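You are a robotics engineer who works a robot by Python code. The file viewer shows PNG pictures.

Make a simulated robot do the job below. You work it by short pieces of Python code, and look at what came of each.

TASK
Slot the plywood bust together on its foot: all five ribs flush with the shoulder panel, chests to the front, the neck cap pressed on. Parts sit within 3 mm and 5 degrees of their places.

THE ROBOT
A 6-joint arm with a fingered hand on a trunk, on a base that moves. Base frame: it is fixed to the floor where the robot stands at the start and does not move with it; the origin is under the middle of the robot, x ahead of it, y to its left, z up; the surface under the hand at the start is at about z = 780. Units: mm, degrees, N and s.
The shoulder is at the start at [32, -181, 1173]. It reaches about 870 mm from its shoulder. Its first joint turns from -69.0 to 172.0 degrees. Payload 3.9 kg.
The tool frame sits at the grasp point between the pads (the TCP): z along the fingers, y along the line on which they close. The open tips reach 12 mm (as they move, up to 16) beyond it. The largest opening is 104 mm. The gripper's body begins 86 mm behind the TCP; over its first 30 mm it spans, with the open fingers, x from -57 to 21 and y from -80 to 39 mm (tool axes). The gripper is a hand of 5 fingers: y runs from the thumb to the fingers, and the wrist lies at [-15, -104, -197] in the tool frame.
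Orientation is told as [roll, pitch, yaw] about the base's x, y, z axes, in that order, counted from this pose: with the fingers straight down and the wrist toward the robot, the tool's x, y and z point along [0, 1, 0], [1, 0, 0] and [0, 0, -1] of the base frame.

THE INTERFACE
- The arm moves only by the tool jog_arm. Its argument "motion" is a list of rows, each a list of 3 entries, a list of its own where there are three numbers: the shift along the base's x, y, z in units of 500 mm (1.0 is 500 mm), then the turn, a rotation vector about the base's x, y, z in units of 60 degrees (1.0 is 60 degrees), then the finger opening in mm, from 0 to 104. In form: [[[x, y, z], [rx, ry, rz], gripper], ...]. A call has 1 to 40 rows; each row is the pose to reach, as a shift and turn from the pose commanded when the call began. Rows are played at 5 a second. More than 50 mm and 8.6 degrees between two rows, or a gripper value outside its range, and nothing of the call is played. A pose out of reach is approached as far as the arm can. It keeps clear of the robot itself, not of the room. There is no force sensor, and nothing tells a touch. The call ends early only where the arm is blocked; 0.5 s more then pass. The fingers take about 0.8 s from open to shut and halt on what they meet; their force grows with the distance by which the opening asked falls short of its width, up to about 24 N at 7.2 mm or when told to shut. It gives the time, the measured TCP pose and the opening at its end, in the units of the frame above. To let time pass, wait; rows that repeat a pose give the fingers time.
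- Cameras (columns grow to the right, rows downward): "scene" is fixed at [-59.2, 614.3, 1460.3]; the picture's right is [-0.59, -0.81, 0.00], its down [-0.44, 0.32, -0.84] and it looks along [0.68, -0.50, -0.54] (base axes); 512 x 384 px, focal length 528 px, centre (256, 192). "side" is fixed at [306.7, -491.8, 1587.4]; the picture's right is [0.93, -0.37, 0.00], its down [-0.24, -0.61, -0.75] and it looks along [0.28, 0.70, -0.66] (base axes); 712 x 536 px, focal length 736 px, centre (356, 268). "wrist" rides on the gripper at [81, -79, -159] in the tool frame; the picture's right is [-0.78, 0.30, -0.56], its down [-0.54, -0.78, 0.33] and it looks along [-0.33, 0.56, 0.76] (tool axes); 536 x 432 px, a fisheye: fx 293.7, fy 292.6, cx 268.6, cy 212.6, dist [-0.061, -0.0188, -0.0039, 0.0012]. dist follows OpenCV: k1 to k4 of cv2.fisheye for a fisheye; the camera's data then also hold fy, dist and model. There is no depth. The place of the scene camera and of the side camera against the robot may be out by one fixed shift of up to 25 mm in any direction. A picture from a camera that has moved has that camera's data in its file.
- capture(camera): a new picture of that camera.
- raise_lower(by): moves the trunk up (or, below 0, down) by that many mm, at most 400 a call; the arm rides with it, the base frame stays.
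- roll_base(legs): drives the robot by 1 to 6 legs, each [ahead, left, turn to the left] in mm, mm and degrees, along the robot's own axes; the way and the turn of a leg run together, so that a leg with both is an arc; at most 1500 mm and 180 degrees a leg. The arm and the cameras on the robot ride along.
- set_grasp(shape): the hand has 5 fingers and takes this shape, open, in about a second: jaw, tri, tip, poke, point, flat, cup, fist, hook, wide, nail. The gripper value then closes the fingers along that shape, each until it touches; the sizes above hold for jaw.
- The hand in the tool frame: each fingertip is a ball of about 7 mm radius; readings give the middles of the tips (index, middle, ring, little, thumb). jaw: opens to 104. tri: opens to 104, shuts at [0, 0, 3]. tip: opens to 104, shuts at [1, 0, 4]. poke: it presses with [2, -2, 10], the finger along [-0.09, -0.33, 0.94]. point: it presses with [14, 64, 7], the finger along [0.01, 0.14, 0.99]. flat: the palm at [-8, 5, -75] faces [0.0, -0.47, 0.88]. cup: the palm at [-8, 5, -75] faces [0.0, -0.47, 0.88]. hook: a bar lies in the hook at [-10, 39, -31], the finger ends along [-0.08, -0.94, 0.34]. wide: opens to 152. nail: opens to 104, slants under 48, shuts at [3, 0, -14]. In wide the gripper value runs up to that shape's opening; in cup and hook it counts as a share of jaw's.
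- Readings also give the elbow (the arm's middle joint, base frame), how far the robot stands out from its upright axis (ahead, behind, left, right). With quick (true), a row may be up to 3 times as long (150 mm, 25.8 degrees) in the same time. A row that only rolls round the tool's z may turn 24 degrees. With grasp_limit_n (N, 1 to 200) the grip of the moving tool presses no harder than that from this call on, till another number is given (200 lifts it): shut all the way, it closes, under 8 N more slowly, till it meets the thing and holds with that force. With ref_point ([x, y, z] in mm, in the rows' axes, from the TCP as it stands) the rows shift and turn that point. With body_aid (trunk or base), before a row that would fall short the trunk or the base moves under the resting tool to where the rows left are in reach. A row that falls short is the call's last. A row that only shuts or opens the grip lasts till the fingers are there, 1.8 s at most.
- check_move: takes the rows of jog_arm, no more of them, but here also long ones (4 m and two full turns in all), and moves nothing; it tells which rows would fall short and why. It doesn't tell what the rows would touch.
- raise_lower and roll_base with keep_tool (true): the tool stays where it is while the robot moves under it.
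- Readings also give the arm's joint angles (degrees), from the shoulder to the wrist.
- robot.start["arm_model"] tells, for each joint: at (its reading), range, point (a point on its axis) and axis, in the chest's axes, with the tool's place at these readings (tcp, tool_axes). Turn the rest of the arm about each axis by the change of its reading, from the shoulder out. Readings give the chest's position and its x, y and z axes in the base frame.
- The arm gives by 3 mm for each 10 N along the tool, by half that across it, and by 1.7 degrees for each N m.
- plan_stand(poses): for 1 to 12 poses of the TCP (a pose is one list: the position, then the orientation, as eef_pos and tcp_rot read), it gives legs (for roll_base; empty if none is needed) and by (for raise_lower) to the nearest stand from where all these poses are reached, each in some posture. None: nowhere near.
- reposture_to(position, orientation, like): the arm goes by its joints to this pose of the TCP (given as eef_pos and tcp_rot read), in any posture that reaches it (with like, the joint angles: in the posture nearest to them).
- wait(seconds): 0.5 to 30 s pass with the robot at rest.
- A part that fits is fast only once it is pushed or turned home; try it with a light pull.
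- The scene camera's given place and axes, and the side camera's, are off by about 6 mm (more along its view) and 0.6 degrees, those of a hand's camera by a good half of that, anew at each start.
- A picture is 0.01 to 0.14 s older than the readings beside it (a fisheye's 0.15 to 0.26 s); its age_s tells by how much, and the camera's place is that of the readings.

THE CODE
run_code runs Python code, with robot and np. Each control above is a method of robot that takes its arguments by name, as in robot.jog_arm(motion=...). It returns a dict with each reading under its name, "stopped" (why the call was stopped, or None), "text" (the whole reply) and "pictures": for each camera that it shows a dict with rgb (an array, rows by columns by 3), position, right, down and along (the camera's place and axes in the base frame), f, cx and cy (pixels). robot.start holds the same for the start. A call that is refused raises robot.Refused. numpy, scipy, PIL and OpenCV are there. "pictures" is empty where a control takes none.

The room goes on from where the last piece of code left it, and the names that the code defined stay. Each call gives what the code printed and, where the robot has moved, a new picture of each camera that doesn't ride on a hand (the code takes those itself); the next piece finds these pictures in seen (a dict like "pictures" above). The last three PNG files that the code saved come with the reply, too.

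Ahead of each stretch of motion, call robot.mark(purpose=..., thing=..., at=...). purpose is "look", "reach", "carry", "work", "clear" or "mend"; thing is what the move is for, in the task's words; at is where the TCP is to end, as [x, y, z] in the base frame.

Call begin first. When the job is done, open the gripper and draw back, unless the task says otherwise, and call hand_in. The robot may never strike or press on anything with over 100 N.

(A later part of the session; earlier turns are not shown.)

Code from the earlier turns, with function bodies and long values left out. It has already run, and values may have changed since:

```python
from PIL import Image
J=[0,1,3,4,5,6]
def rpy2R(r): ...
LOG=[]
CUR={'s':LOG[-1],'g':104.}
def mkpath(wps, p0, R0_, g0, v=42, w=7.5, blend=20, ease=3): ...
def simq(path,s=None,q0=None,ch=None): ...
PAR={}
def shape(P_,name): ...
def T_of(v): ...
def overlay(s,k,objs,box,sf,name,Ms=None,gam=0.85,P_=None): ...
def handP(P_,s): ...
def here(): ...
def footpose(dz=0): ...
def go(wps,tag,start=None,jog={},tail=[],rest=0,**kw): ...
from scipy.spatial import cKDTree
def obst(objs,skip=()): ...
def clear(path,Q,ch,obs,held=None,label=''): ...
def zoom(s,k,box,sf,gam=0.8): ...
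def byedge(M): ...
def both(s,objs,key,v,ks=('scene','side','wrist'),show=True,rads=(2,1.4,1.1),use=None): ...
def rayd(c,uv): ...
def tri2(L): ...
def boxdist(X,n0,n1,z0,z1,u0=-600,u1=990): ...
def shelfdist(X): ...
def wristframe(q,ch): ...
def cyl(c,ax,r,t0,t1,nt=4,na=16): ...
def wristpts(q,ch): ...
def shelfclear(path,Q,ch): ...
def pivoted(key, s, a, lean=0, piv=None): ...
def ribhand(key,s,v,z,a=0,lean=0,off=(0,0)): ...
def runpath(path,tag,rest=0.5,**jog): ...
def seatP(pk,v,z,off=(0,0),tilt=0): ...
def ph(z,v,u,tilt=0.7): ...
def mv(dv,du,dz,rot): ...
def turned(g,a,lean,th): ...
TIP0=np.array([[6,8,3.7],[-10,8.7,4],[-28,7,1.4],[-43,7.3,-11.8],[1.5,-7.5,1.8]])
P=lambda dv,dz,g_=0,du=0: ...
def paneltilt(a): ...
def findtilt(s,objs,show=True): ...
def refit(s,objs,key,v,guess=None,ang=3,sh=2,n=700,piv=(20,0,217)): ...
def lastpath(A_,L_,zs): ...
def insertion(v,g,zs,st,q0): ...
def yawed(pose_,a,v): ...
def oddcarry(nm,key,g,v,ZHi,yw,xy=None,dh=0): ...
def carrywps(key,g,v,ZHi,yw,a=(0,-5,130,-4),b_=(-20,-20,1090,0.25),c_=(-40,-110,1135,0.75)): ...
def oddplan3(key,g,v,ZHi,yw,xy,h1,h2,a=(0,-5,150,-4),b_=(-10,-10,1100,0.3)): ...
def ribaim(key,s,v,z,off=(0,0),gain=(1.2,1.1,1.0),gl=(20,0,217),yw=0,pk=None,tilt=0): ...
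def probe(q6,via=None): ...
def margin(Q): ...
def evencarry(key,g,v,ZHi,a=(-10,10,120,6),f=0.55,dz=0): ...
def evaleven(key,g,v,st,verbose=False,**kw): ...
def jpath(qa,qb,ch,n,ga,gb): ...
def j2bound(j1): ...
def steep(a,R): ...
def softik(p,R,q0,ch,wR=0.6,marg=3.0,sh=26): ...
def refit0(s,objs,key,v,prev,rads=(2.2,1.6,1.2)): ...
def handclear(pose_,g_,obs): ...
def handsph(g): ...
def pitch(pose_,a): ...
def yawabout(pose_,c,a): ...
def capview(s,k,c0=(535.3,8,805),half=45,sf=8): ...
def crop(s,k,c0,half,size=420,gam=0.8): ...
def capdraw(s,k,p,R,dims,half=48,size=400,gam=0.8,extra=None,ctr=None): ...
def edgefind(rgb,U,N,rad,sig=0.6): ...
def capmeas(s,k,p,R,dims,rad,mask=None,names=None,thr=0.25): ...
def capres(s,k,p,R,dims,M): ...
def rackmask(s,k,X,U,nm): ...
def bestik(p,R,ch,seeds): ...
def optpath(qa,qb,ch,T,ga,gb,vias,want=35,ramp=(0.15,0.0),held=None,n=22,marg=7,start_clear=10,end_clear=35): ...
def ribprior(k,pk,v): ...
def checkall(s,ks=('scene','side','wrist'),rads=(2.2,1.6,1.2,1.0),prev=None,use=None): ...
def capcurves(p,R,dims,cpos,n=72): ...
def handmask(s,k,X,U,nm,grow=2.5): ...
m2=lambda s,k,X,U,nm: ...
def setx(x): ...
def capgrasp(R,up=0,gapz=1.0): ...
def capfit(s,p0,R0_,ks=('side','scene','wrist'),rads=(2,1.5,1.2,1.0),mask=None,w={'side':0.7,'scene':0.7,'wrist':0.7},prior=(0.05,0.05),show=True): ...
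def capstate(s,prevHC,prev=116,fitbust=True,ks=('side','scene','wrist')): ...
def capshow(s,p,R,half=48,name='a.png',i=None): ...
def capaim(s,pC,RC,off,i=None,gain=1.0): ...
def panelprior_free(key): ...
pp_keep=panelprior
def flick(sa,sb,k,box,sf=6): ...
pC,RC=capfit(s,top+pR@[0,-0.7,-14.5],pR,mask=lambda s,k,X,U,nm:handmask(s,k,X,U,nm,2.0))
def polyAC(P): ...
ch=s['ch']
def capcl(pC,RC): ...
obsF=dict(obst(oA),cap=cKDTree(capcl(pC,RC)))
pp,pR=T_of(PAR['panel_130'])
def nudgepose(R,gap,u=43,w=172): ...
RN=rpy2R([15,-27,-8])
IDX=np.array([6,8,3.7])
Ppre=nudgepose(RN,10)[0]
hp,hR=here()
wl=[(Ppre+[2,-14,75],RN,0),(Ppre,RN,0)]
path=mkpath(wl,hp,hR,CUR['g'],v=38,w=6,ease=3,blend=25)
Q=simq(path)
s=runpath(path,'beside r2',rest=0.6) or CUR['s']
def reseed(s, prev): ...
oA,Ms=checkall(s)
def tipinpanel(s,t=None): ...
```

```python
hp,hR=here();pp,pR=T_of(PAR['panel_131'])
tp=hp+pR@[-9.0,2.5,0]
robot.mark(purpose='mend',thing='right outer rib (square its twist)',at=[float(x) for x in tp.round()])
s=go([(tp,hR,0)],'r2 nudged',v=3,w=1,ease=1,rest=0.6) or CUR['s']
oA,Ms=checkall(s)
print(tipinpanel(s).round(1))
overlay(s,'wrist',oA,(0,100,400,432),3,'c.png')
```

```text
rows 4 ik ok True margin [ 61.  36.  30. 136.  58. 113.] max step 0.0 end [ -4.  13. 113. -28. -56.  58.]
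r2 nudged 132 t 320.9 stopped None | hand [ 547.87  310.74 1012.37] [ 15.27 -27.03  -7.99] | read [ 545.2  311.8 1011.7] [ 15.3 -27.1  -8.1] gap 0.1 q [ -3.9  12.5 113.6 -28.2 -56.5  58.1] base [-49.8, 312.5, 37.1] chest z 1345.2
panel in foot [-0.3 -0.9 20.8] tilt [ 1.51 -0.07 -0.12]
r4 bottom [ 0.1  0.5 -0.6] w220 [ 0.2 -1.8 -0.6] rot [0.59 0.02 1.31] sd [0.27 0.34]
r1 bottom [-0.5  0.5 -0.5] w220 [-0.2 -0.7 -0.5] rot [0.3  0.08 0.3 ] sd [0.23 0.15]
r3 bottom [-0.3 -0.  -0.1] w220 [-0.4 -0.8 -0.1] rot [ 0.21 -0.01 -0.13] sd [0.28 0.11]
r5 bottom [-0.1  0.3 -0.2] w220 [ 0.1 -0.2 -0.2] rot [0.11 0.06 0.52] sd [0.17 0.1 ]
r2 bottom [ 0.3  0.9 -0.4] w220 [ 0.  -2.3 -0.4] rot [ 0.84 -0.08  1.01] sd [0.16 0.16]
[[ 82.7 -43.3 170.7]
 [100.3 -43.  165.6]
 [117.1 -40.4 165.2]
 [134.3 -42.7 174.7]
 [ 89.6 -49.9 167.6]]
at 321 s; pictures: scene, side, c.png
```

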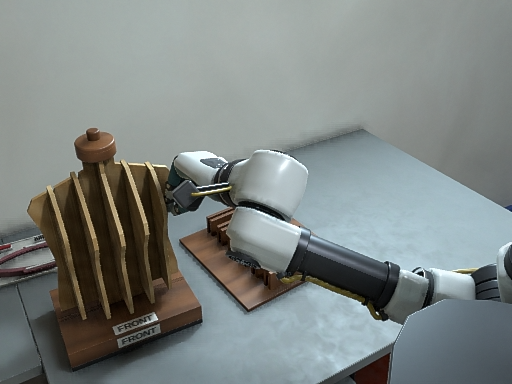

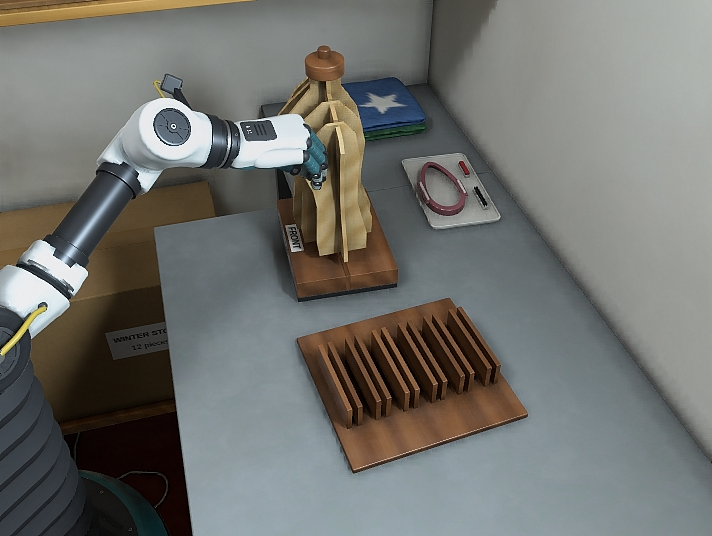

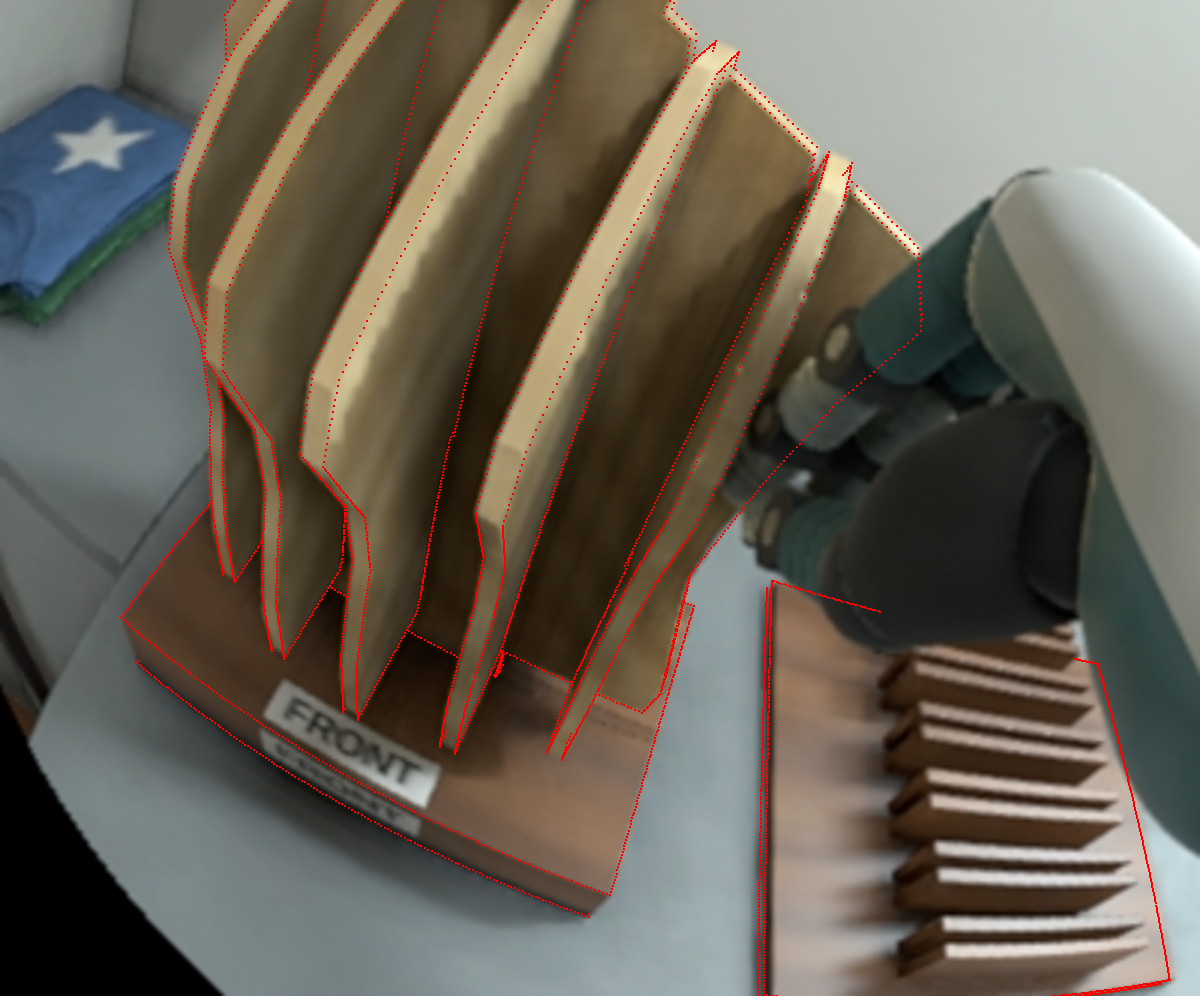

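```python
obsF=dict(obst(oA),cap=cKDTree(capcl(pC,RC)));fp,fR=footpose()
MID=np.array([-2,3,3.7])
def pushpose(R,gap,z=12): 
    c=pC+[0,0,z]-fR[:,1]*(32.6+gap);return c-R@MID,R
for roll in (0,10):
    for pit in (-15,-25,-35,-45):
        for yw in (-8,5):
            R=rpy2R([roll,pit,yw]);P_=pushpose(R,0);qs=bestik(pushpose(R,8)[0],R,ch,[np.array(s['q'])[J]])
            H=handsph(0);X=P_[0]+H[:,:3]@R.T;d=obsF['cap'].query(X)[0]-H[:,3];j=np.argsort(d)[:4]
            print(roll,pit,yw,handclear(P_,0,obsF),[(H[k,:3].round().astype(int).tolist(),round(d[k],1)) for k in j],[(q[J].round().astype(int).tolist(),round(margin(np.r_[q[J],1][None]))) for q in qs])
```

```text
0 -15 -8 {'panel': 10.1, 'r3': -0.8, 'cap': -5.2} [([-11, 15, -1], np.float64(-5.2)), ([6, 15, 0], np.float64(-5.1)), ([-11, 9, 3], np.float64(-4.6)), ([6, 9, 4], np.float64(-4.3))] [([31, -6, 101, -40, -89, 31], 10)]
0 -15 5 {'panel': 9.1, 'r3': -1.6, 'cap': -5.8} [([6, 15, 0], np.float64(-5.8)), ([-11, 15, -1], np.float64(-4.9)), ([-11, 9, 3], np.float64(-4.8)), ([6, 21, -4], np.float64(-4.0))] [([28, -2, 108, -26, -89, 21], 16)]
0 -25 -8 {'panel': 13.5, 'r3': -0.5, 'cap': -4.8} [([6, 15, 0], np.float64(-4.8)), ([-11, 15, -1], np.float64(-4.6)), ([6, 9, 4], np.float64(-4.5)), ([-11, 9, 3], np.float64(-4.5))] [([25, -9, 103, -48, -77, 33], 3)]
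0 -25 5 {'panel': 11.6, 'r3': -1.2, 'cap': -5.8} [([6, 15, 0], np.float64(-5.8)), ([-11, 15, -1], np.float64(-5.6)), ([-11, 9, 3], np.float64(-5.4)), ([6, 9, 4], np.float64(-3.1))] [([22, -4, 111, -33, -76, 22], 8)]
0 -35 -8 {'panel': 16.2, 'r3': 0.1, 'cap': -4.3} [([6, 9, 4], np.float64(-4.3)), ([6, 15, 0], np.float64(-4.0)), ([-11, 9, 3], np.float64(-3.8)), ([-11, 15, -1], np.float64(-3.8))] [([19, -11, 103, -58, -64, 39], -3)]
0 -35 5 {'panel': 14.1, 'r3': -0.5, 'cap': -5.4} [([-11, 9, 3], np.float64(-5.4)), ([-11, 15, -1], np.float64(-4.1)), ([6, 15, 0], np.float64(-3.9)), ([6, 9, 4], np.float64(-2.6))] [([16, -6, 111, -40, -61, 26], 4)]
0 -45 -8 {'panel': 18.4, 'r3': 0.9, 'cap': -3.8} [([6, 9, 4], np.float64(-3.8)), ([-11, 9, 3], np.float64(-3.1)), ([6, 15, 0], np.float64(-2.7)), ([-11, 15, -1], np.float64(-2.3))] [([14, -11, 101, -69, -53, 51], -3)]
0 -45 5 {'panel': 15.5, 'r3': 0.3, 'cap': -4.8} [([-11, 9, 3], np.float64(-4.8)), ([-11, 15, -1], np.float64(-2.6)), ([6, 9, 4], np.float64(-2.0)), ([6, 15, 0], np.float64(-1.9))] [([10, -6, 109, -50, -47, 36], 4)]
10 -15 -8 {'panel': 9.0, 'r3': -0.5, 'cap': -5.6} [([6, 15, 0], np.float64(-5.6)), ([-11, 9, 3], np.float64(-4.8)), ([6, 9, 4], np.float64(-4.7)), ([-11, 21, -5], np.float64(-4.4))] [([27, -2, 108, -29, -88, 35], 14)]
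10 -15 5 {'panel': 4.7, 'r3': -1.8, 'cap': -5.7} [([6, 15, 0], np.float64(-5.7)), ([-11, 21, -5], np.float64(-5.4)), ([-11, 21, -5], np.float64(-5.4)), ([-28, 15, -4], np.float64(-4.9))] [([25, 5, 113, -13, -88, 28], 14)]
10 -25 -8 {'panel': 12.3, 'r3': 0.1, 'cap': -4.9} [([-11, 15, -1], np.float64(-4.9)), ([6, 9, 4], np.float64(-4.4)), ([-11, 9, 3], np.float64(-4.4)), ([6, 15, 0], np.float64(-4.0))] [([22, -6, 109, -38, -75, 36], 6)]
10 -25 5 {'panel': 7.9, 'r3': -1.8, 'cap': -5.6} [([-11, 15, -1], np.float64(-5.6)), ([-28, 15, -4], np.float64(-4.7)), ([6, 15, 0], np.float64(-4.5)), ([-11, 9, 3], np.float64(-4.5))] [([19, 2, 116, -20, -75, 28], 12)]
10 -35 -8 {'panel': 15.2, 'r3': 0.7, 'cap': -5.1} [([-11, 15, -1], np.float64(-5.1)), ([-11, 9, 3], np.float64(-4.6)), ([6, 9, 4], np.float64(-3.7)), ([6, 15, 0], np.float64(-2.9))] [([16, -8, 109, -46, -61, 40], 2)]
10 -35 5 {'panel': 9.9, 'r3': -1.4, 'cap': -5.4} [([-11, 15, -1], np.float64(-5.4)), ([-11, 9, 3], np.float64(-5.2)), ([-28, 15, -4], np.float64(-2.9)), ([6, 15, 0], np.float64(-2.6))] [([13, 0, 116, -26, -60, 30], 12)]
10 -45 -8 {'panel': 17.2, 'r3': 1.2, 'cap': -4.2} [([-11, 9, 3], np.float64(-4.2)), ([-11, 15, -1], np.float64(-3.9)), ([6, 9, 4], np.float64(-2.9)), ([6, 15, 0], np.float64(-1.9))] [([11, -8, 106, -58, -48, 50], 2)]
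10 -45 5 {'panel': 11.9, 'r3': -0.9, 'cap': -5.5} [([-11, 9, 3], np.float64(-5.5)), ([-11, 15, -1], np.float64(-3.5)), ([6, 9, 4], np.float64(-1.2)), ([-28, 9, 0], np.float64(-1.2))] [([7, -1, 114, -36, -45, 37], 8)]
at 321 s; pictures: none, as the robot has not moved
```

```python
RP=rpy2R([4,-22,-3]);Ppre=pushpose(RP,9)[0];hp,hR=here()
wl=[(hp+pR@[14,-2,12],hR,0),(hp+pR@[12,-4,100],rpy2R([12,-24,-4]),0),(Ppre+[-3,-22,2],RP,0),(Ppre,RP,0)]
path=mkpath(wl,hp,hR,0,v=32,w=6,ease=3,blend=14)
Q=simq(path);print(len(path),margin(Q),shelfclear(path,Q,ch).min(0),Q[-1].round())
for P_,q in zip(path,Q): print(P_[0].round(),round(margin(q[None])),handclear(P_[:2],P_[2],obsF))
clear(path,Q,ch,obsF)
```

```text
9 5.368340464887126 [126.29 255.53] [ 24.  -5. 108. -36. -80.  29.   1.]
[ 545.  304. 1018.] 13 {'panel': 19.8, 'r2': 8.3}
[ 543.  298. 1036.] 10 {'panel': 22.5, 'r2': 14.6}
[ 541.  299. 1065.] 8 {'r2': 20.8}
[ 540.  300. 1095.] 5 {}
[ 543.  316. 1114.] 6 {}
[ 549.  345. 1118.] 10 {}
[ 555.  373. 1123.] 13 {'panel': 21.9, 'r3': 15.4, 'cap': 4.7}
[ 558.  393. 1123.] 10 {'panel': 19.5, 'r3': 5.8, 'cap': -0.9}
[ 560.  402. 1122.] 8 {'panel': 19.2, 'r3': 4.9, 'cap': -2.0}
 {'hand-cap': (-2.0, 8), 'hand-r3': (4.9, 8), 'hand-r2': (8.3, 0), 'hand-panel': (19.2, 8), 'hand-r5': (41.6, 6), 'hand-r1': (48.2, 8)}
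at 321 s; pictures: none, as the robot has not moved
```

```python
Ppre=pushpose(RP,15)[0]
wl=[(hp+pR@[14,-2,12],hR,0),(hp+pR@[10,-2,100],rpy2R([12,-24,-4]),0),(Ppre+[-3,-22,2],RP,0),(Ppre,RP,0)]
path=mkpath(wl,hp,hR,0,v=32,w=6,ease=3,blend=14)
Q=simq(path);print(len(path),margin(Q));clear(path,Q,ch,obsF)
assert margin(Q)>3
robot.mark(purpose='mend',thing='bust (stand it upright in the foot)',at=[float(x) for x in Ppre.round()])
s=runpath(path,'before cap',rest=0.6) or CUR['s']
oA,Ms=checkall(s)
print(tipinpanel(s).round(1))
capshow(s,pC,RC,half=60)
```

```text
9 5.713115359449489
 {'hand-cap': (2.2, 8), 'hand-r2': (8.2, 0), 'hand-r3': (9.6, 8), 'hand-panel': (19.8, 0), 'hand-r5': (43.6, 5), 'hand-r1': (51.2, 8)}
before cap 133 t 324.4 stopped None | hand [ 552.95  403.39 1120.42] [  3.83 -22.23  -3.05] | read [ 551.8  405.2 1120.8] [  3.9 -22.2  -3.2] gap 0.1 q [ 23.6  -7.7 109.7 -38.3 -79.6  28.1] base [-49.8, 312.5, 37.1] chest z 1345.9
panel in foot [-0.2 -0.9 20.6] tilt [ 1.48 -0.11 -0.2 ]
r4 bottom [ 0.2  0.2 -0.3] w220 [ 0.3 -1.5 -0.3] rot [0.44 0.03 1.26] sd [1.51 0.28]
r1 bottom [-0.6  0.  -0.4] w220 [-0.2 -0.3 -0.5] rot [0.09 0.11 0.47] sd [1.72 0.14]
r3 bottom [-0.5 -0.2  0.3] w220 [-0.3 -0.7  0.3] rot [0.14 0.06 0.06] sd [0.5  0.14]
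r5 bottom [-0.1  0.5 -0. ] w220 [ 0.3 -0.6 -0. ] rot [0.28 0.1  0.43] sd [0.16 0.18]
r2 bottom [0.3 0.7 0. ] w220 [ 0.2 -2.3 -0. ] rot [ 0.78 -0.03  0.76] sd [0.17 0.32]
[[ -9.3 -49.5 278. ]
 [  8.9 -49.3 276.2]
 [ 25.5 -46.5 278.6]
 [ 40.7 -47.8 291.2]
 [ -1.9 -56.2 276.7]]
at 324 s; pictures: scene, side, a.png
```

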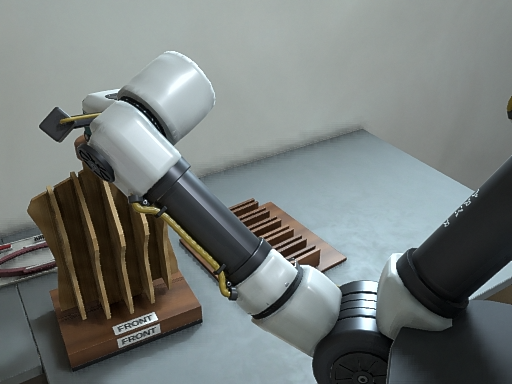

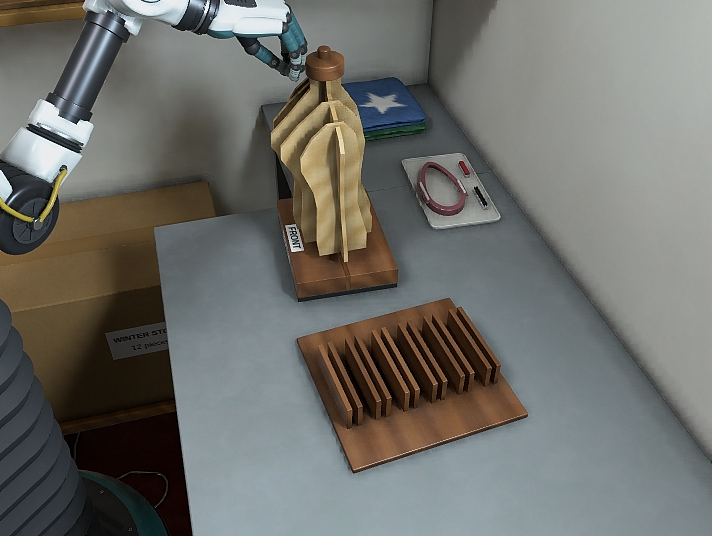

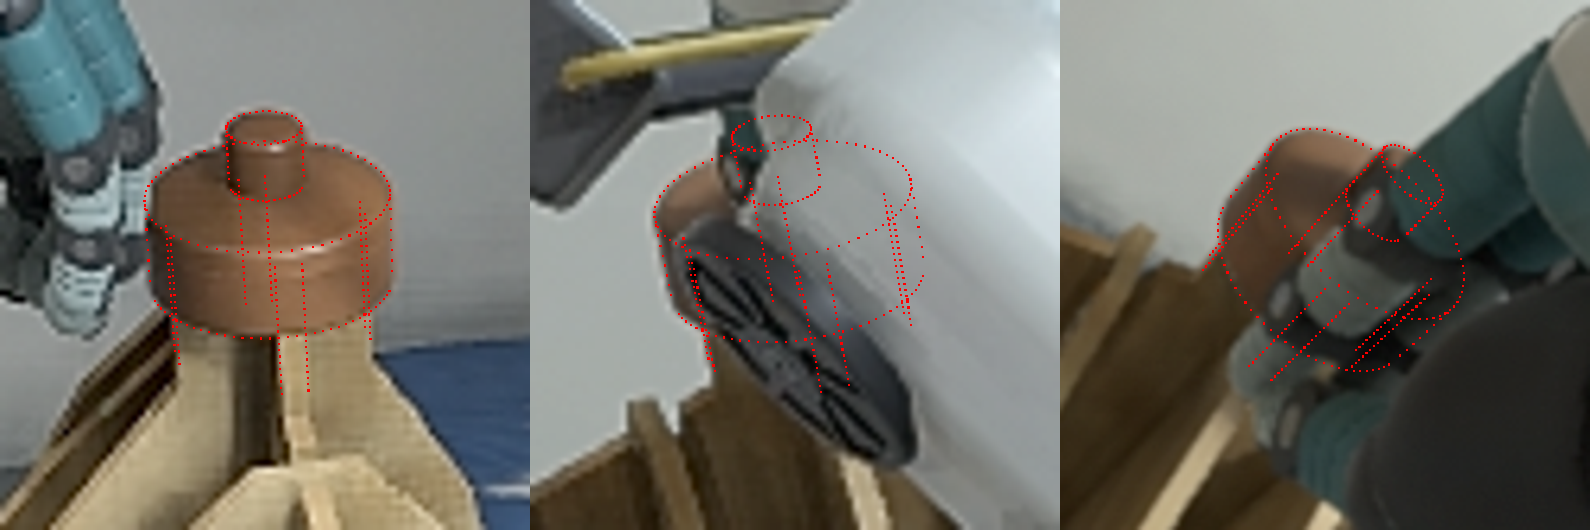

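```python
hp,hR=here();tp=hp+fR[:,1]*18
robot.mark(purpose='mend',thing='bust (stand it upright in the foot)',at=[float(x) for x in tp.round()])
s=go([(tp,hR,0)],'pushed',v=3,w=1,ease=1,rest=0.5) or CUR['s']
oA,Ms=checkall(s)
def capnow(s):
    pp,pR=T_of(PAR['panel_%d'%s['i']]);return pp+pR@[0,0,280-14.4],pR
capshow(s,*capnow(s),half=60)
```

```text
rows 7 ik ok True margin [ 90.  17.  36. 127.  36. 142.] max step 0.0 end [ 25.  -4. 106. -35. -79.  30.]
pushed 134 t 326.9 stopped None | hand [ 570.44  402.17 1120.97] [  3.84 -22.04  -3.  ] | read [ 570.8  402.2 1121.3] [  3.8 -22.2  -3. ] gap 0.1 q [ 25.4  -4.4 107.  -35.5 -79.7  29.6] base [-49.8, 312.5, 37.1] chest z 1345.9
panel in foot [-0.3  0.4 20.7] tilt [-0.37 -0.09 -0.03]
r4 bottom [0.3 0.3 0.4] w220 [ 0.3 -1.5  0.4] rot [0.48 0.   1.  ] sd [1.48 0.26]
r1 bottom [-0.6  0.2 -0.1] w220 [-0.3 -0.8 -0.1] rot [0.27 0.07 0.29] sd [1.66 0.14]
r3 bottom [-0.5 -0.7 -0. ] w220 [-0.2 -0.4 -0. ] rot [-0.08  0.06 -0.17] sd [0.5  0.14]
r5 bottom [-0.   0.4 -0.1] w220 [ 0.2 -0.4 -0.1] rot [0.21 0.07 0.32] sd [0.16 0.17]
r2 bottom [ 0.3  0.6 -0.1] w220 [ 0.3 -2.2 -0.1] rot [ 0.75 -0.02  0.71] sd [0.17 0.29]
at 327 s; pictures: scene, side, a.png
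```

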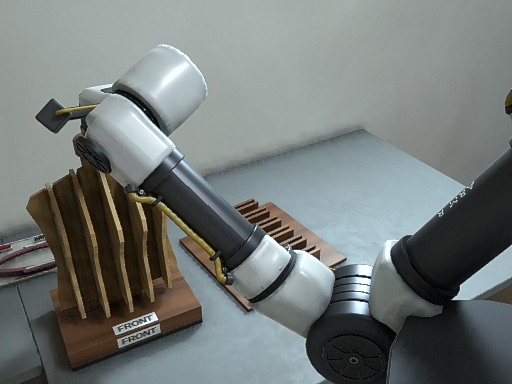

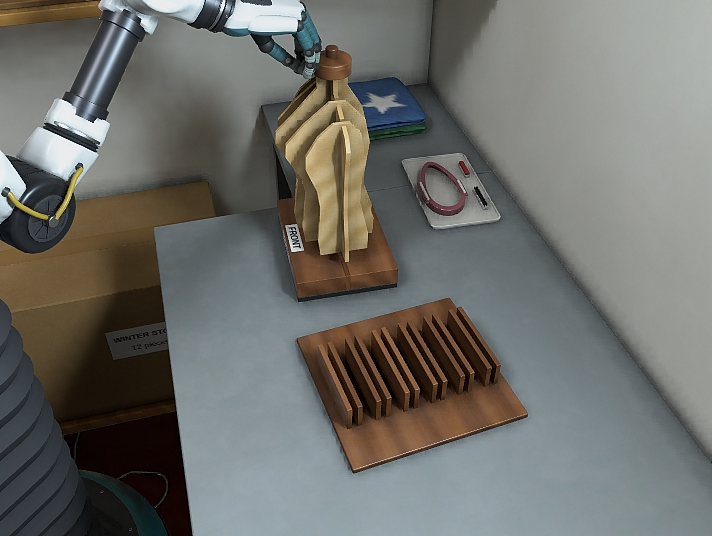

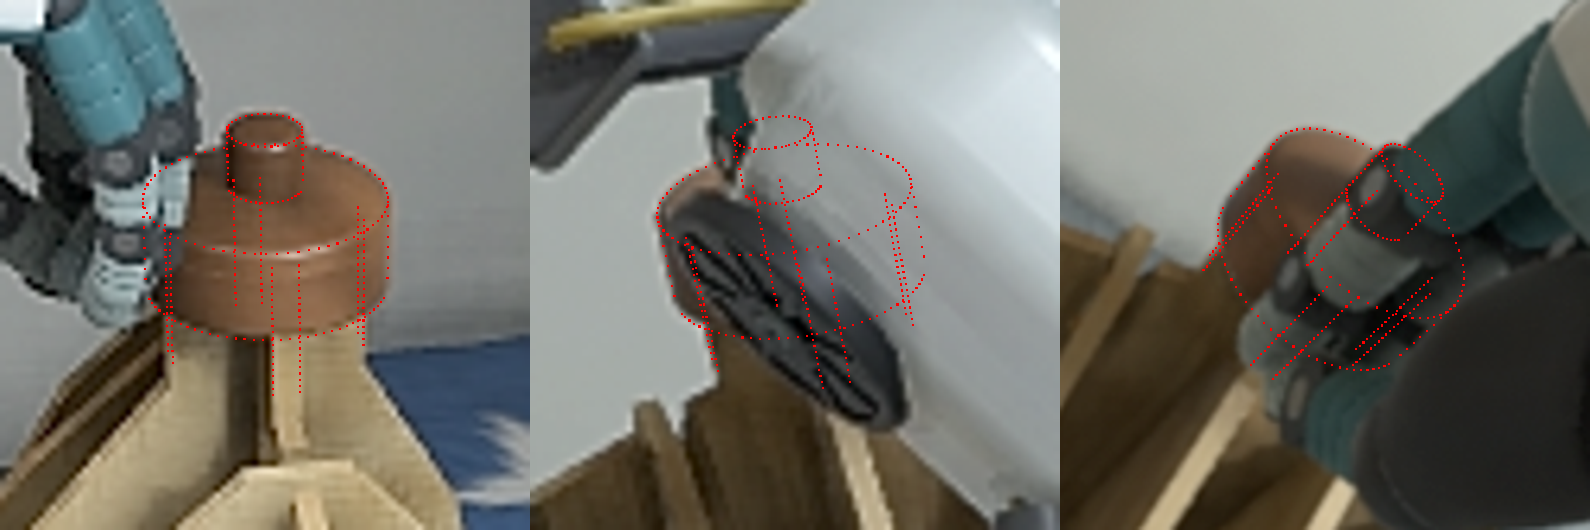

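```python
hp,hR=here();b=fR[:,1]
ds=[2,4,5.4,5.4,4.2,2.7,1.2,0,-1.2,-2.4,-3.6,-5,-7,-9.5]
path=[(hp+b*d,hR,0) for d in ds]
robot.mark(purpose='mend',thing='bust (stand it upright in the foot)',at=[float(x) for x in path[-1][0].round()])
s=runpath(path,'eased back',rest=1.0) or CUR['s']
oA,Ms=checkall(s)
capshow(s,*capnow(s),half=60)
```

```text
eased back 135 t 331.0 stopped None | hand [ 560.76  401.44 1122.59] [  3.92 -22.09  -3.02] | read [ 559.4  403.1 1121.3] [  3.8 -22.2  -3. ] gap 0.1 q [ 24.3  -6.  108.7 -36.8 -79.9  28.7] base [-49.8, 312.5, 37.1] chest z 1345.9
panel in foot [-0.3 -0.5 20.5] tilt [ 0.26 -0.1  -0.14]
r4 bottom [0.3 0.5 0.1] w220 [ 0.3 -2.4  0.1] rot [0.75 0.   1.1 ] sd [1.48 0.29]
r1 bottom [-0.6  0.2 -0.4] w220 [-0.2 -0.5 -0.4] rot [0.18 0.09 0.44] sd [1.69 0.14]
r3 bottom [-0.6 -0.3  0.3] w220 [-0.3 -0.8  0.3] rot [0.13 0.06 0.08] sd [0.5  0.14]
r5 bottom [-0.   0.1  0.1] w220 [ 0.4 -0.5  0.1] rot [0.17 0.1  0.38] sd [0.16 0.18]
r2 bottom [0.3 0.6 0.1] w220 [ 0.5 -2.4  0.1] rot [0.78 0.06 0.68] sd [0.17 0.31]
at 331 s; pictures: scene, side, a.png
```

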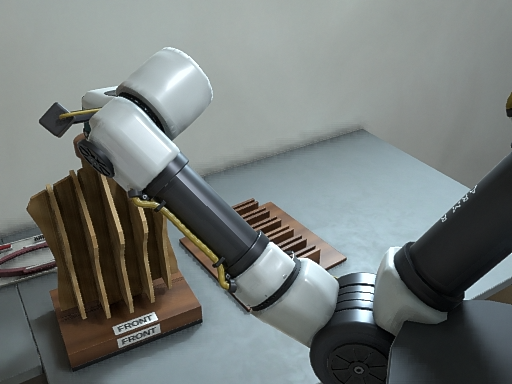

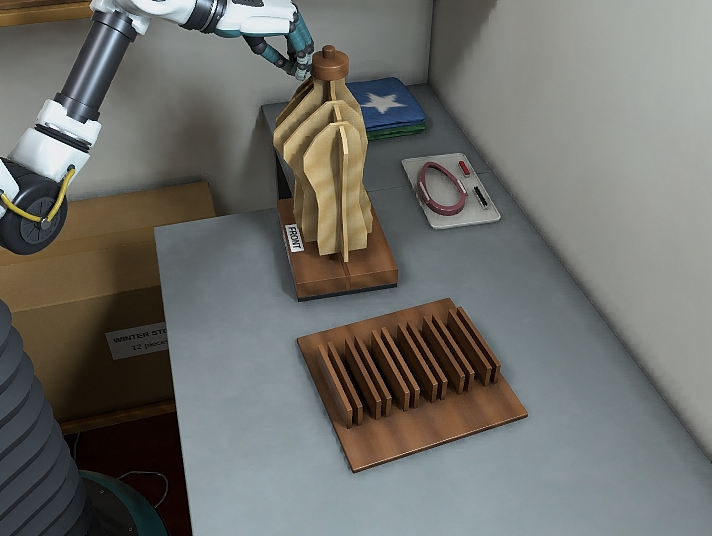

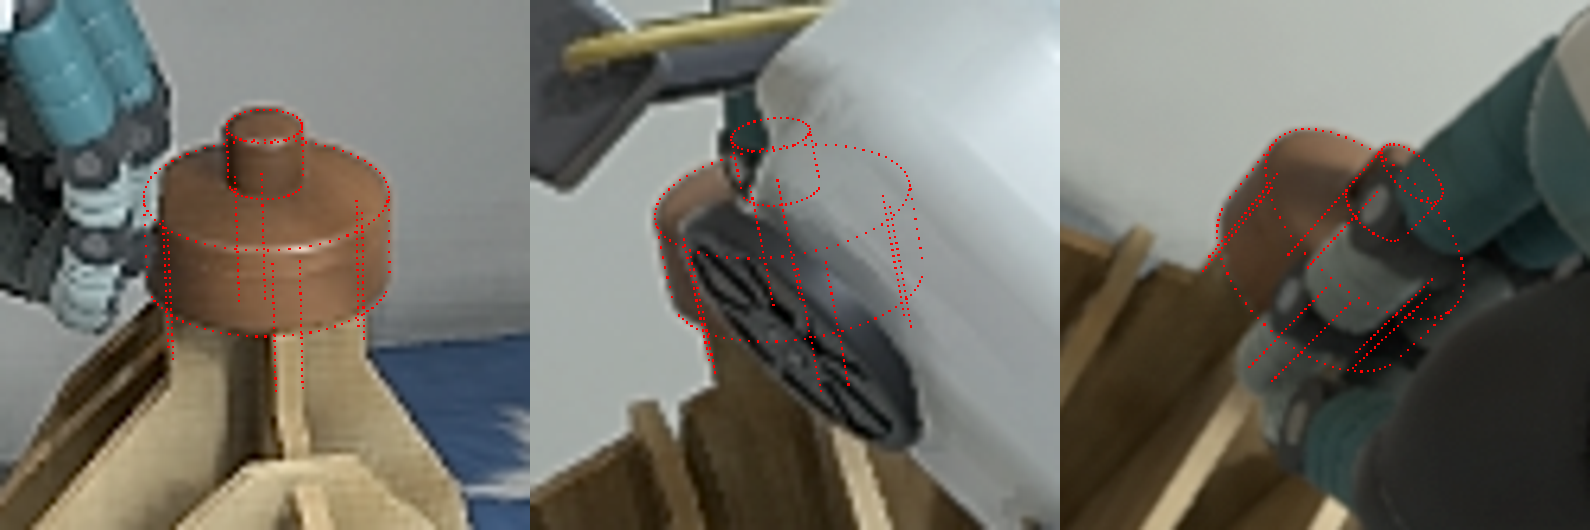

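```python
hp,hR=here();cp_,cR_=capnow(s);obsF=dict(obst(oA),cap=cKDTree(capcl(cp_,cR_)))
RB=rpy2R([0,-27,14]);end=np.array([530,330,1235.])
wl=[(hp+[-14,-6,22],hR,0),(hp+[-24,-35,70],rpy2R([2,-24,6]),14),(end,RB,44)]
path=mkpath(wl,hp,hR,0,v=30,w=6,ease=3,blend=12)
Q=simq(path);print(len(path),margin(Q),shelfclear(path,Q,ch).min(0),Q[-1].round())
for P_,q in zip(path,Q): print(P_[0].round(),round(P_[2]),round(margin(q[None])),handclear(P_[:2],P_[2],obsF))
clear(path[-1:],Q[-1:],ch,obsF)
print(handclear((hp,hR),0,obsF))
```

```text
7 0.9410586926360907 [132.03 235.5 ] [  27.   16.  133.   -7. -100.   18.    1.]
[ 555.  399. 1128.] 0 8 {'r3': 17.4, 'cap': 10.8}
[ 546.  394. 1144.] 0 7 {}
[ 541.  380. 1168.] 7 11 {}
[ 536.  365. 1191.] 15 7 {}
[ 533.  348. 1213.] 29 4 {}
[ 531.  336. 1228.] 39 2 {}
[ 530.  330. 1235.] 44 1 {}
 {}
{'panel': 24.4, 'r3': 8.7, 'cap': 1.8}
at 331 s; pictures: none, as the robot has not moved
```

```python
end=np.array([538,345,1228.]);RB=rpy2R([0,-25,12])
wl=[(hp+[-14,-6,22],hR,0),(hp+[-22,-30,68],rpy2R([2,-24,5]),14),(end,RB,44)]
path=mkpath(wl,hp,hR,0,v=30,w=6,ease=3,blend=12)
Q=simq(path);print(len(path),margin(Q),shelfclear(path,Q,ch).min(0));clear(path[1:],Q[1:],ch,obsF)
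assert margin(Q)>2
robot.mark(purpose='clear',thing='bust',at=[float(x) for x in end])
s=runpath(path,'final',rest=2.0) or CUR['s']
panelprior=panelprior_free
oA,Ms=checkall(s)
panelprior=pp_keep
i=s['i'];pp,pR=T_of(PAR['panel_%d'%i]);top=pp+pR@[0,0,280]
pC,RC=capfit(s,top+pR@[0,-0.3,-14.4],pR,mask=lambda s,k,X,U,nm:handmask(s,k,X,U,nm,2.0))
print('cap from neck top',(pR.T@(pC-top)).round(1),'lean',np.degrees((pR.T@RC[:,2])[:2]).round(1))
overlay(s,'side',oA,(260,30,410,310),4,'b.png');overlay(s,'scene',oA,(15,115,215,380),4,'a.png')
W=Image.new('RGB',(1424,536+384))
for j,s_ in enumerate((LOG[0],s)):
    W.paste(Image.fromarray(s_['side']['rgb']),(712*j,0));W.paste(Image.fromarray(s_['scene']['rgb']),(712*j,536))
W.save('c.png')
```

```text
7 4.245141984724806 [131.32 231.54]
 {'hand-cap': (24.5, 0), 'hand-r3': (31.1, 0), 'hand-panel': (44.9, 0), 'hand-r5': (66.8, 0)}
final 136 t 334.8 stopped None | hand [ 539.44  346.12 1230.05] [ -0.14 -24.87  12.09] | read [ 537.5  346.  1229.1] [ -0.1 -25.   11.9] gap 42.4 q [  31.2    8.4  128.1  -15.  -100.7   13.6] base [-49.8, 312.5, 37.1] chest z 1345.1
panel in foot [-0.3 -0.6 20.6] tilt [ 0.27 -0.08 -0.03]
r4 bottom [ 0.2  0.5 -0.5] w220 [ 0.3 -2.1 -0.6] rot [0.68 0.01 1.04] sd [0.92 0.37]
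r1 bottom [-0.5  0.3  0. ] w220 [-0.3 -1.3  0. ] rot [0.42 0.05 0.18] sd [0.74 0.16]
r3 bottom [-0.5 -0.2  0.5] w220 [-0.4 -0.7  0.5] rot [ 0.11  0.01 -0.06] sd [0.5  0.14]
r5 bottom [-0.  0. -0.] w220 [ 0.2 -0.3 -0. ] rot [0.09 0.06 0.42] sd [0.17 0.16]
r2 bottom [ 0.2  0.6 -0.2] w220 [ 0.2 -2.4 -0.2] rot [ 0.78 -0.01  0.9 ] sd [0.16 0.24]
cap [ 610.9  393.5 1107.5] axis tilt (deg toward x,y) [-0.   0.3] res 0.18 n [np.int64(169), np.int64(171), np.int64(154)] sd [0.1  0.07 0.08 0.25 0.24]
cap from neck top [ -0.1  -0.2 -14.2] lean [-0.2  0.2]
at 335 s; pictures: scene, side, b.png, a.png, c.png
```

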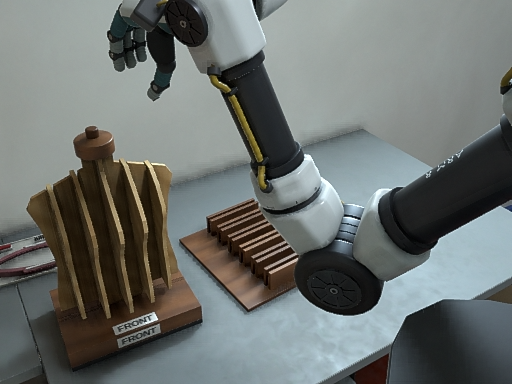

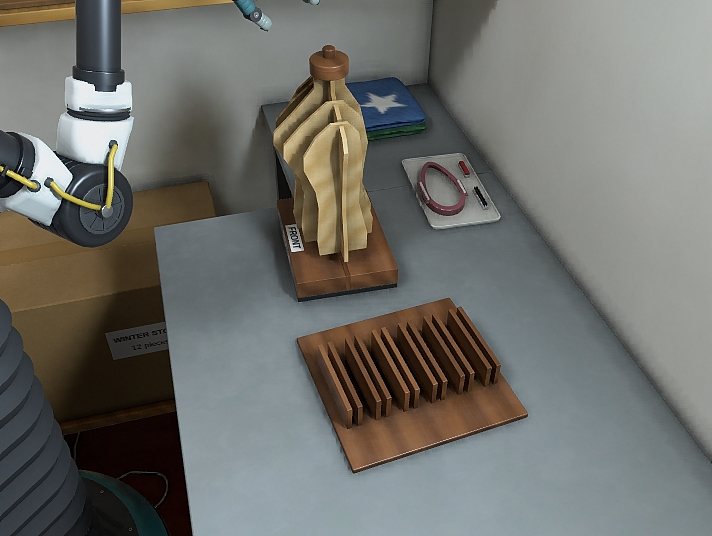

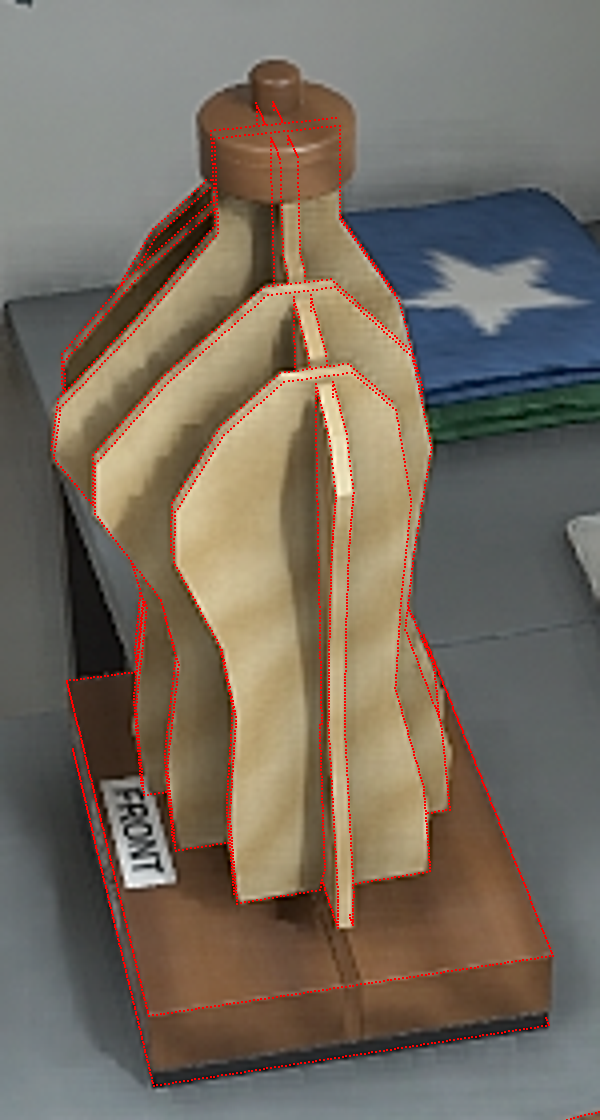

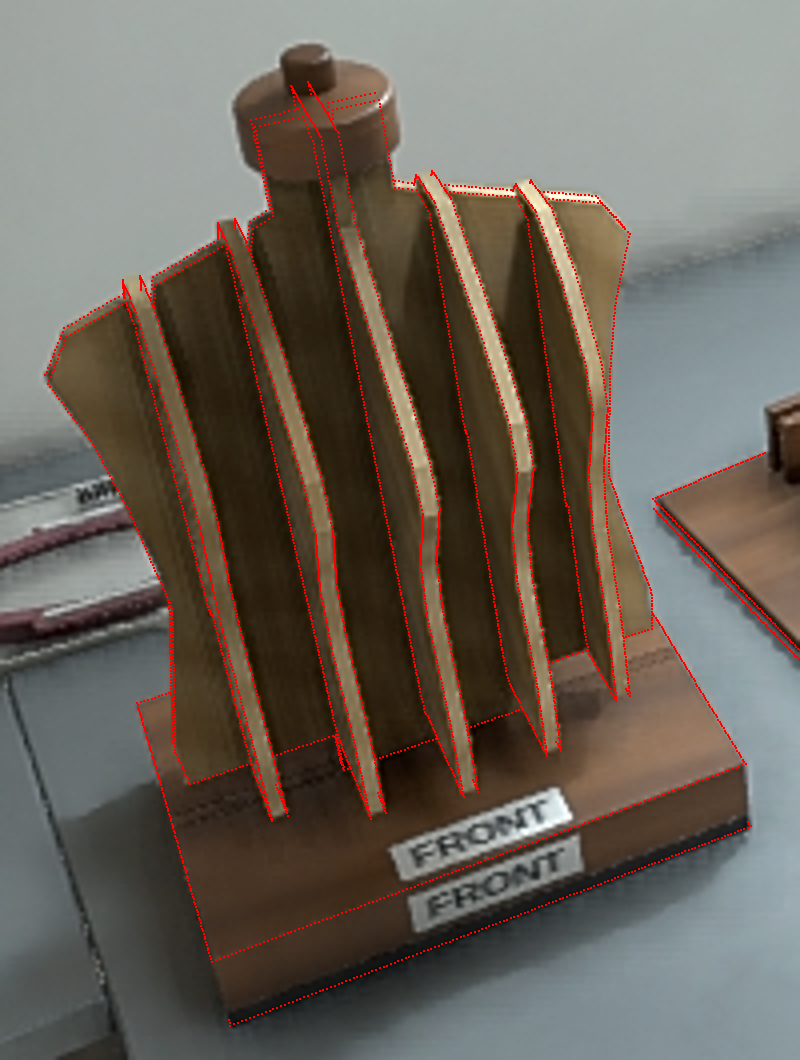

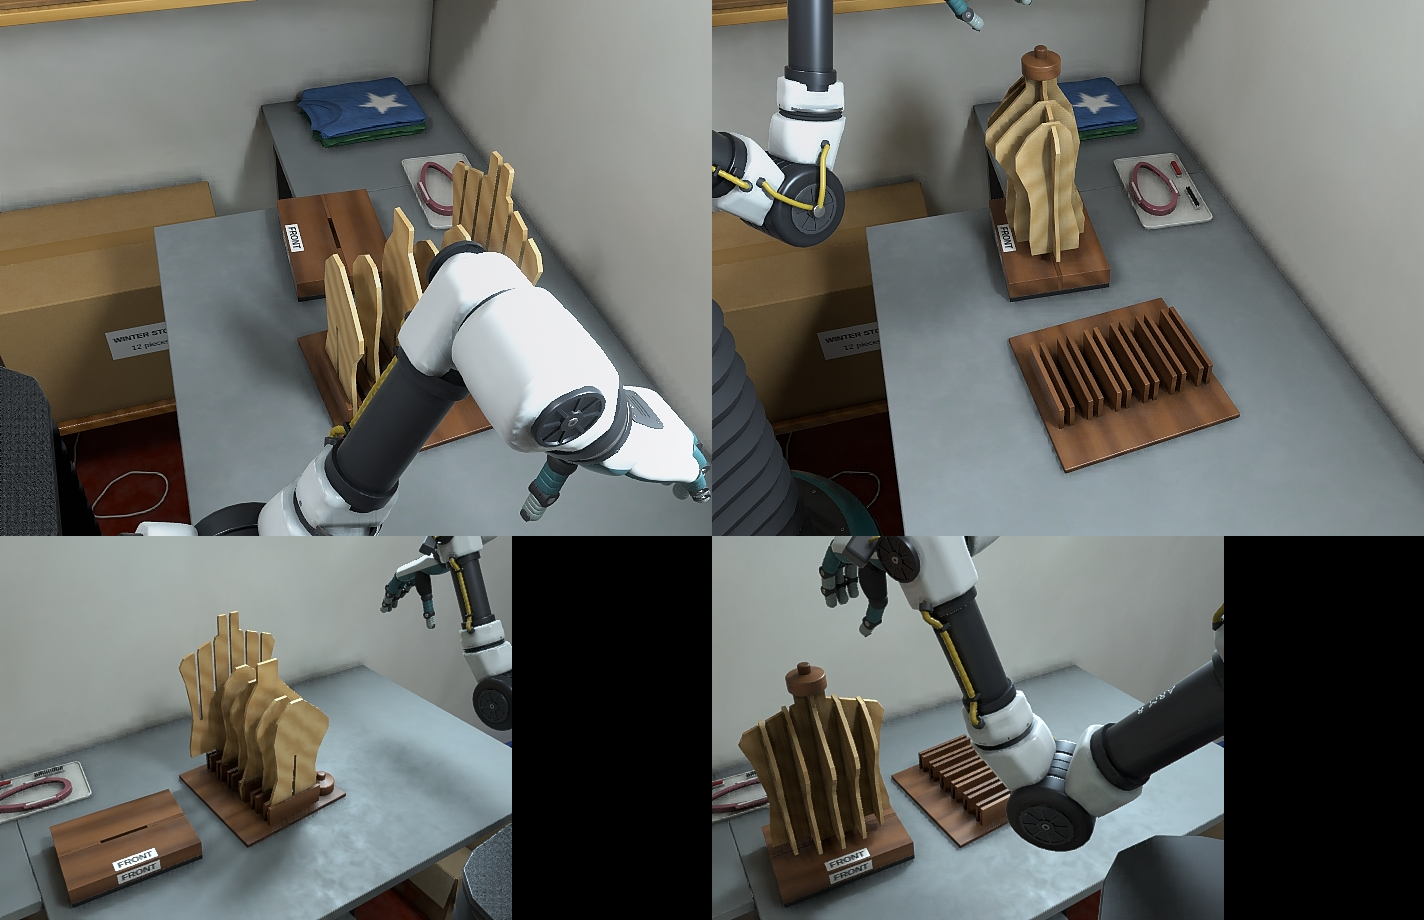

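```python
P=shape(PAR,'panel')[0][0];print(P[P[:,1]<12].round(1).tolist(),PAR['footdim'],PAR['foot'])
print([(s_['i'],s_['tag']) for s_ in LOG[9:54]])
W=Image.new('RGB',(1500,1000))
W.paste(Image.fromarray(LOG[11]['scene']['rgb']).resize((750,562),Image.BICUBIC),(0,0))
W.paste(Image.fromarray(LOG[53]['scene']['rgb']).crop((20,220,220,380)).resize((750,600),Image.BICUBIC),(750,0))
W.paste(Image.fromarray(LOG[0]['scene']['rgb']).crop((40,240,220,380)).resize((560,436),Image.BICUBIC),(0,564))
W.save('a.png')
```

```text
[[36.9, -50.0], [39.9, -41.9], [39.9, 0.0], [98.9, 0.0], [-98.9, 0.0], [-39.9, 0.0], [-39.9, -41.9], [-36.9, -50.0]] [219.67 159.43  37.05  80.75   6.77] [612.83 392.44 820.99  -8.14]
[(9, 'panel regrip'), (10, 'panel lifted'), (11, 'panel settled'), (12, 'panel hover'), (13, 'panel near'), (14, 'watch'), (15, 'watch'), (16, 'watch'), (17, 'panel near2'), (18, 'panel near3'), (19, 'panel near4'), (20, 'watch'), (21, 'watch'), (22, 'watch'), (23, 'watch'), (24, 'watch'), (25, 'watch'), (26, 'watch'), (27, 'watch'), (28, 'watch'), (29, 'panel near5'), (30, 'panel free'), (31, 'watch'), (32, 'watch'), (33, 'panel tap1'), (34, 'panel free2'), (35, 'watch'), (36, 'panel tap2'), (37, 'panel free3'), (38, 'watch'), (39, 'panel tap3'), (40, 'panel tap4'), (41, 'panel lean1'), (42, 'panel lean'), (43, 'panel lean'), (44, 'panel lean'), (45, 'panel lean'), (46, 'panel upright'), (47, 'watch'), (48, 'panel tap5'), (49, 'panel pivot1'), (50, 'panel pivot2'), (51, 'panel in1'), (52, 'panel in2'), (53, 'panel released')]
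at 335 s; pictures: a.png
```

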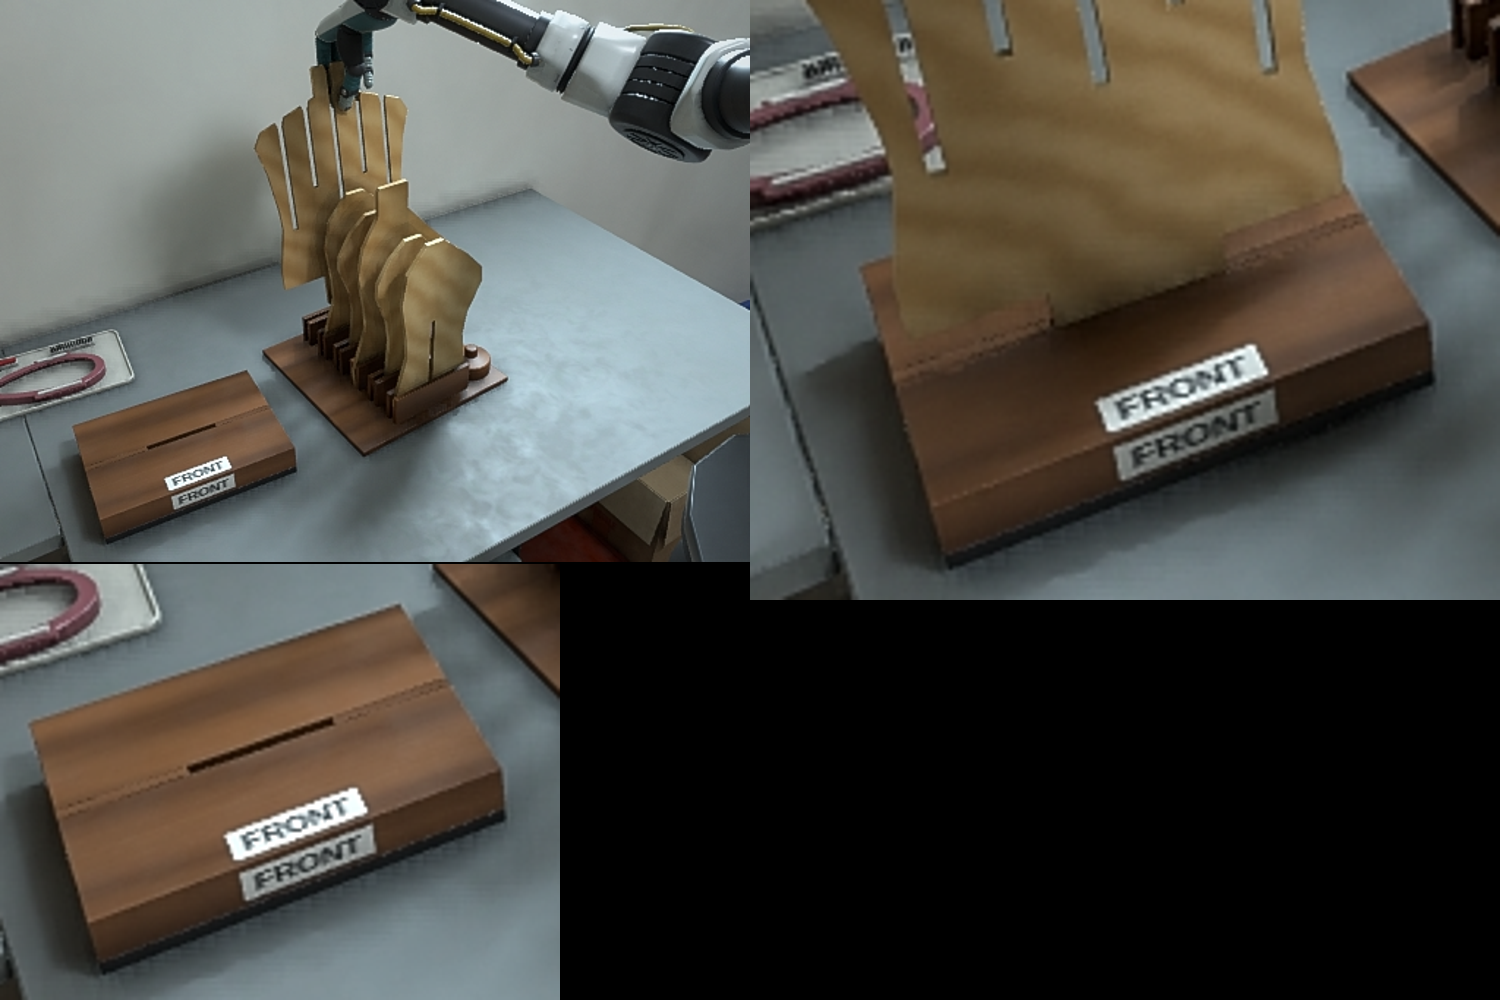

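Request:
hand_in()

```text
Handed in.
```

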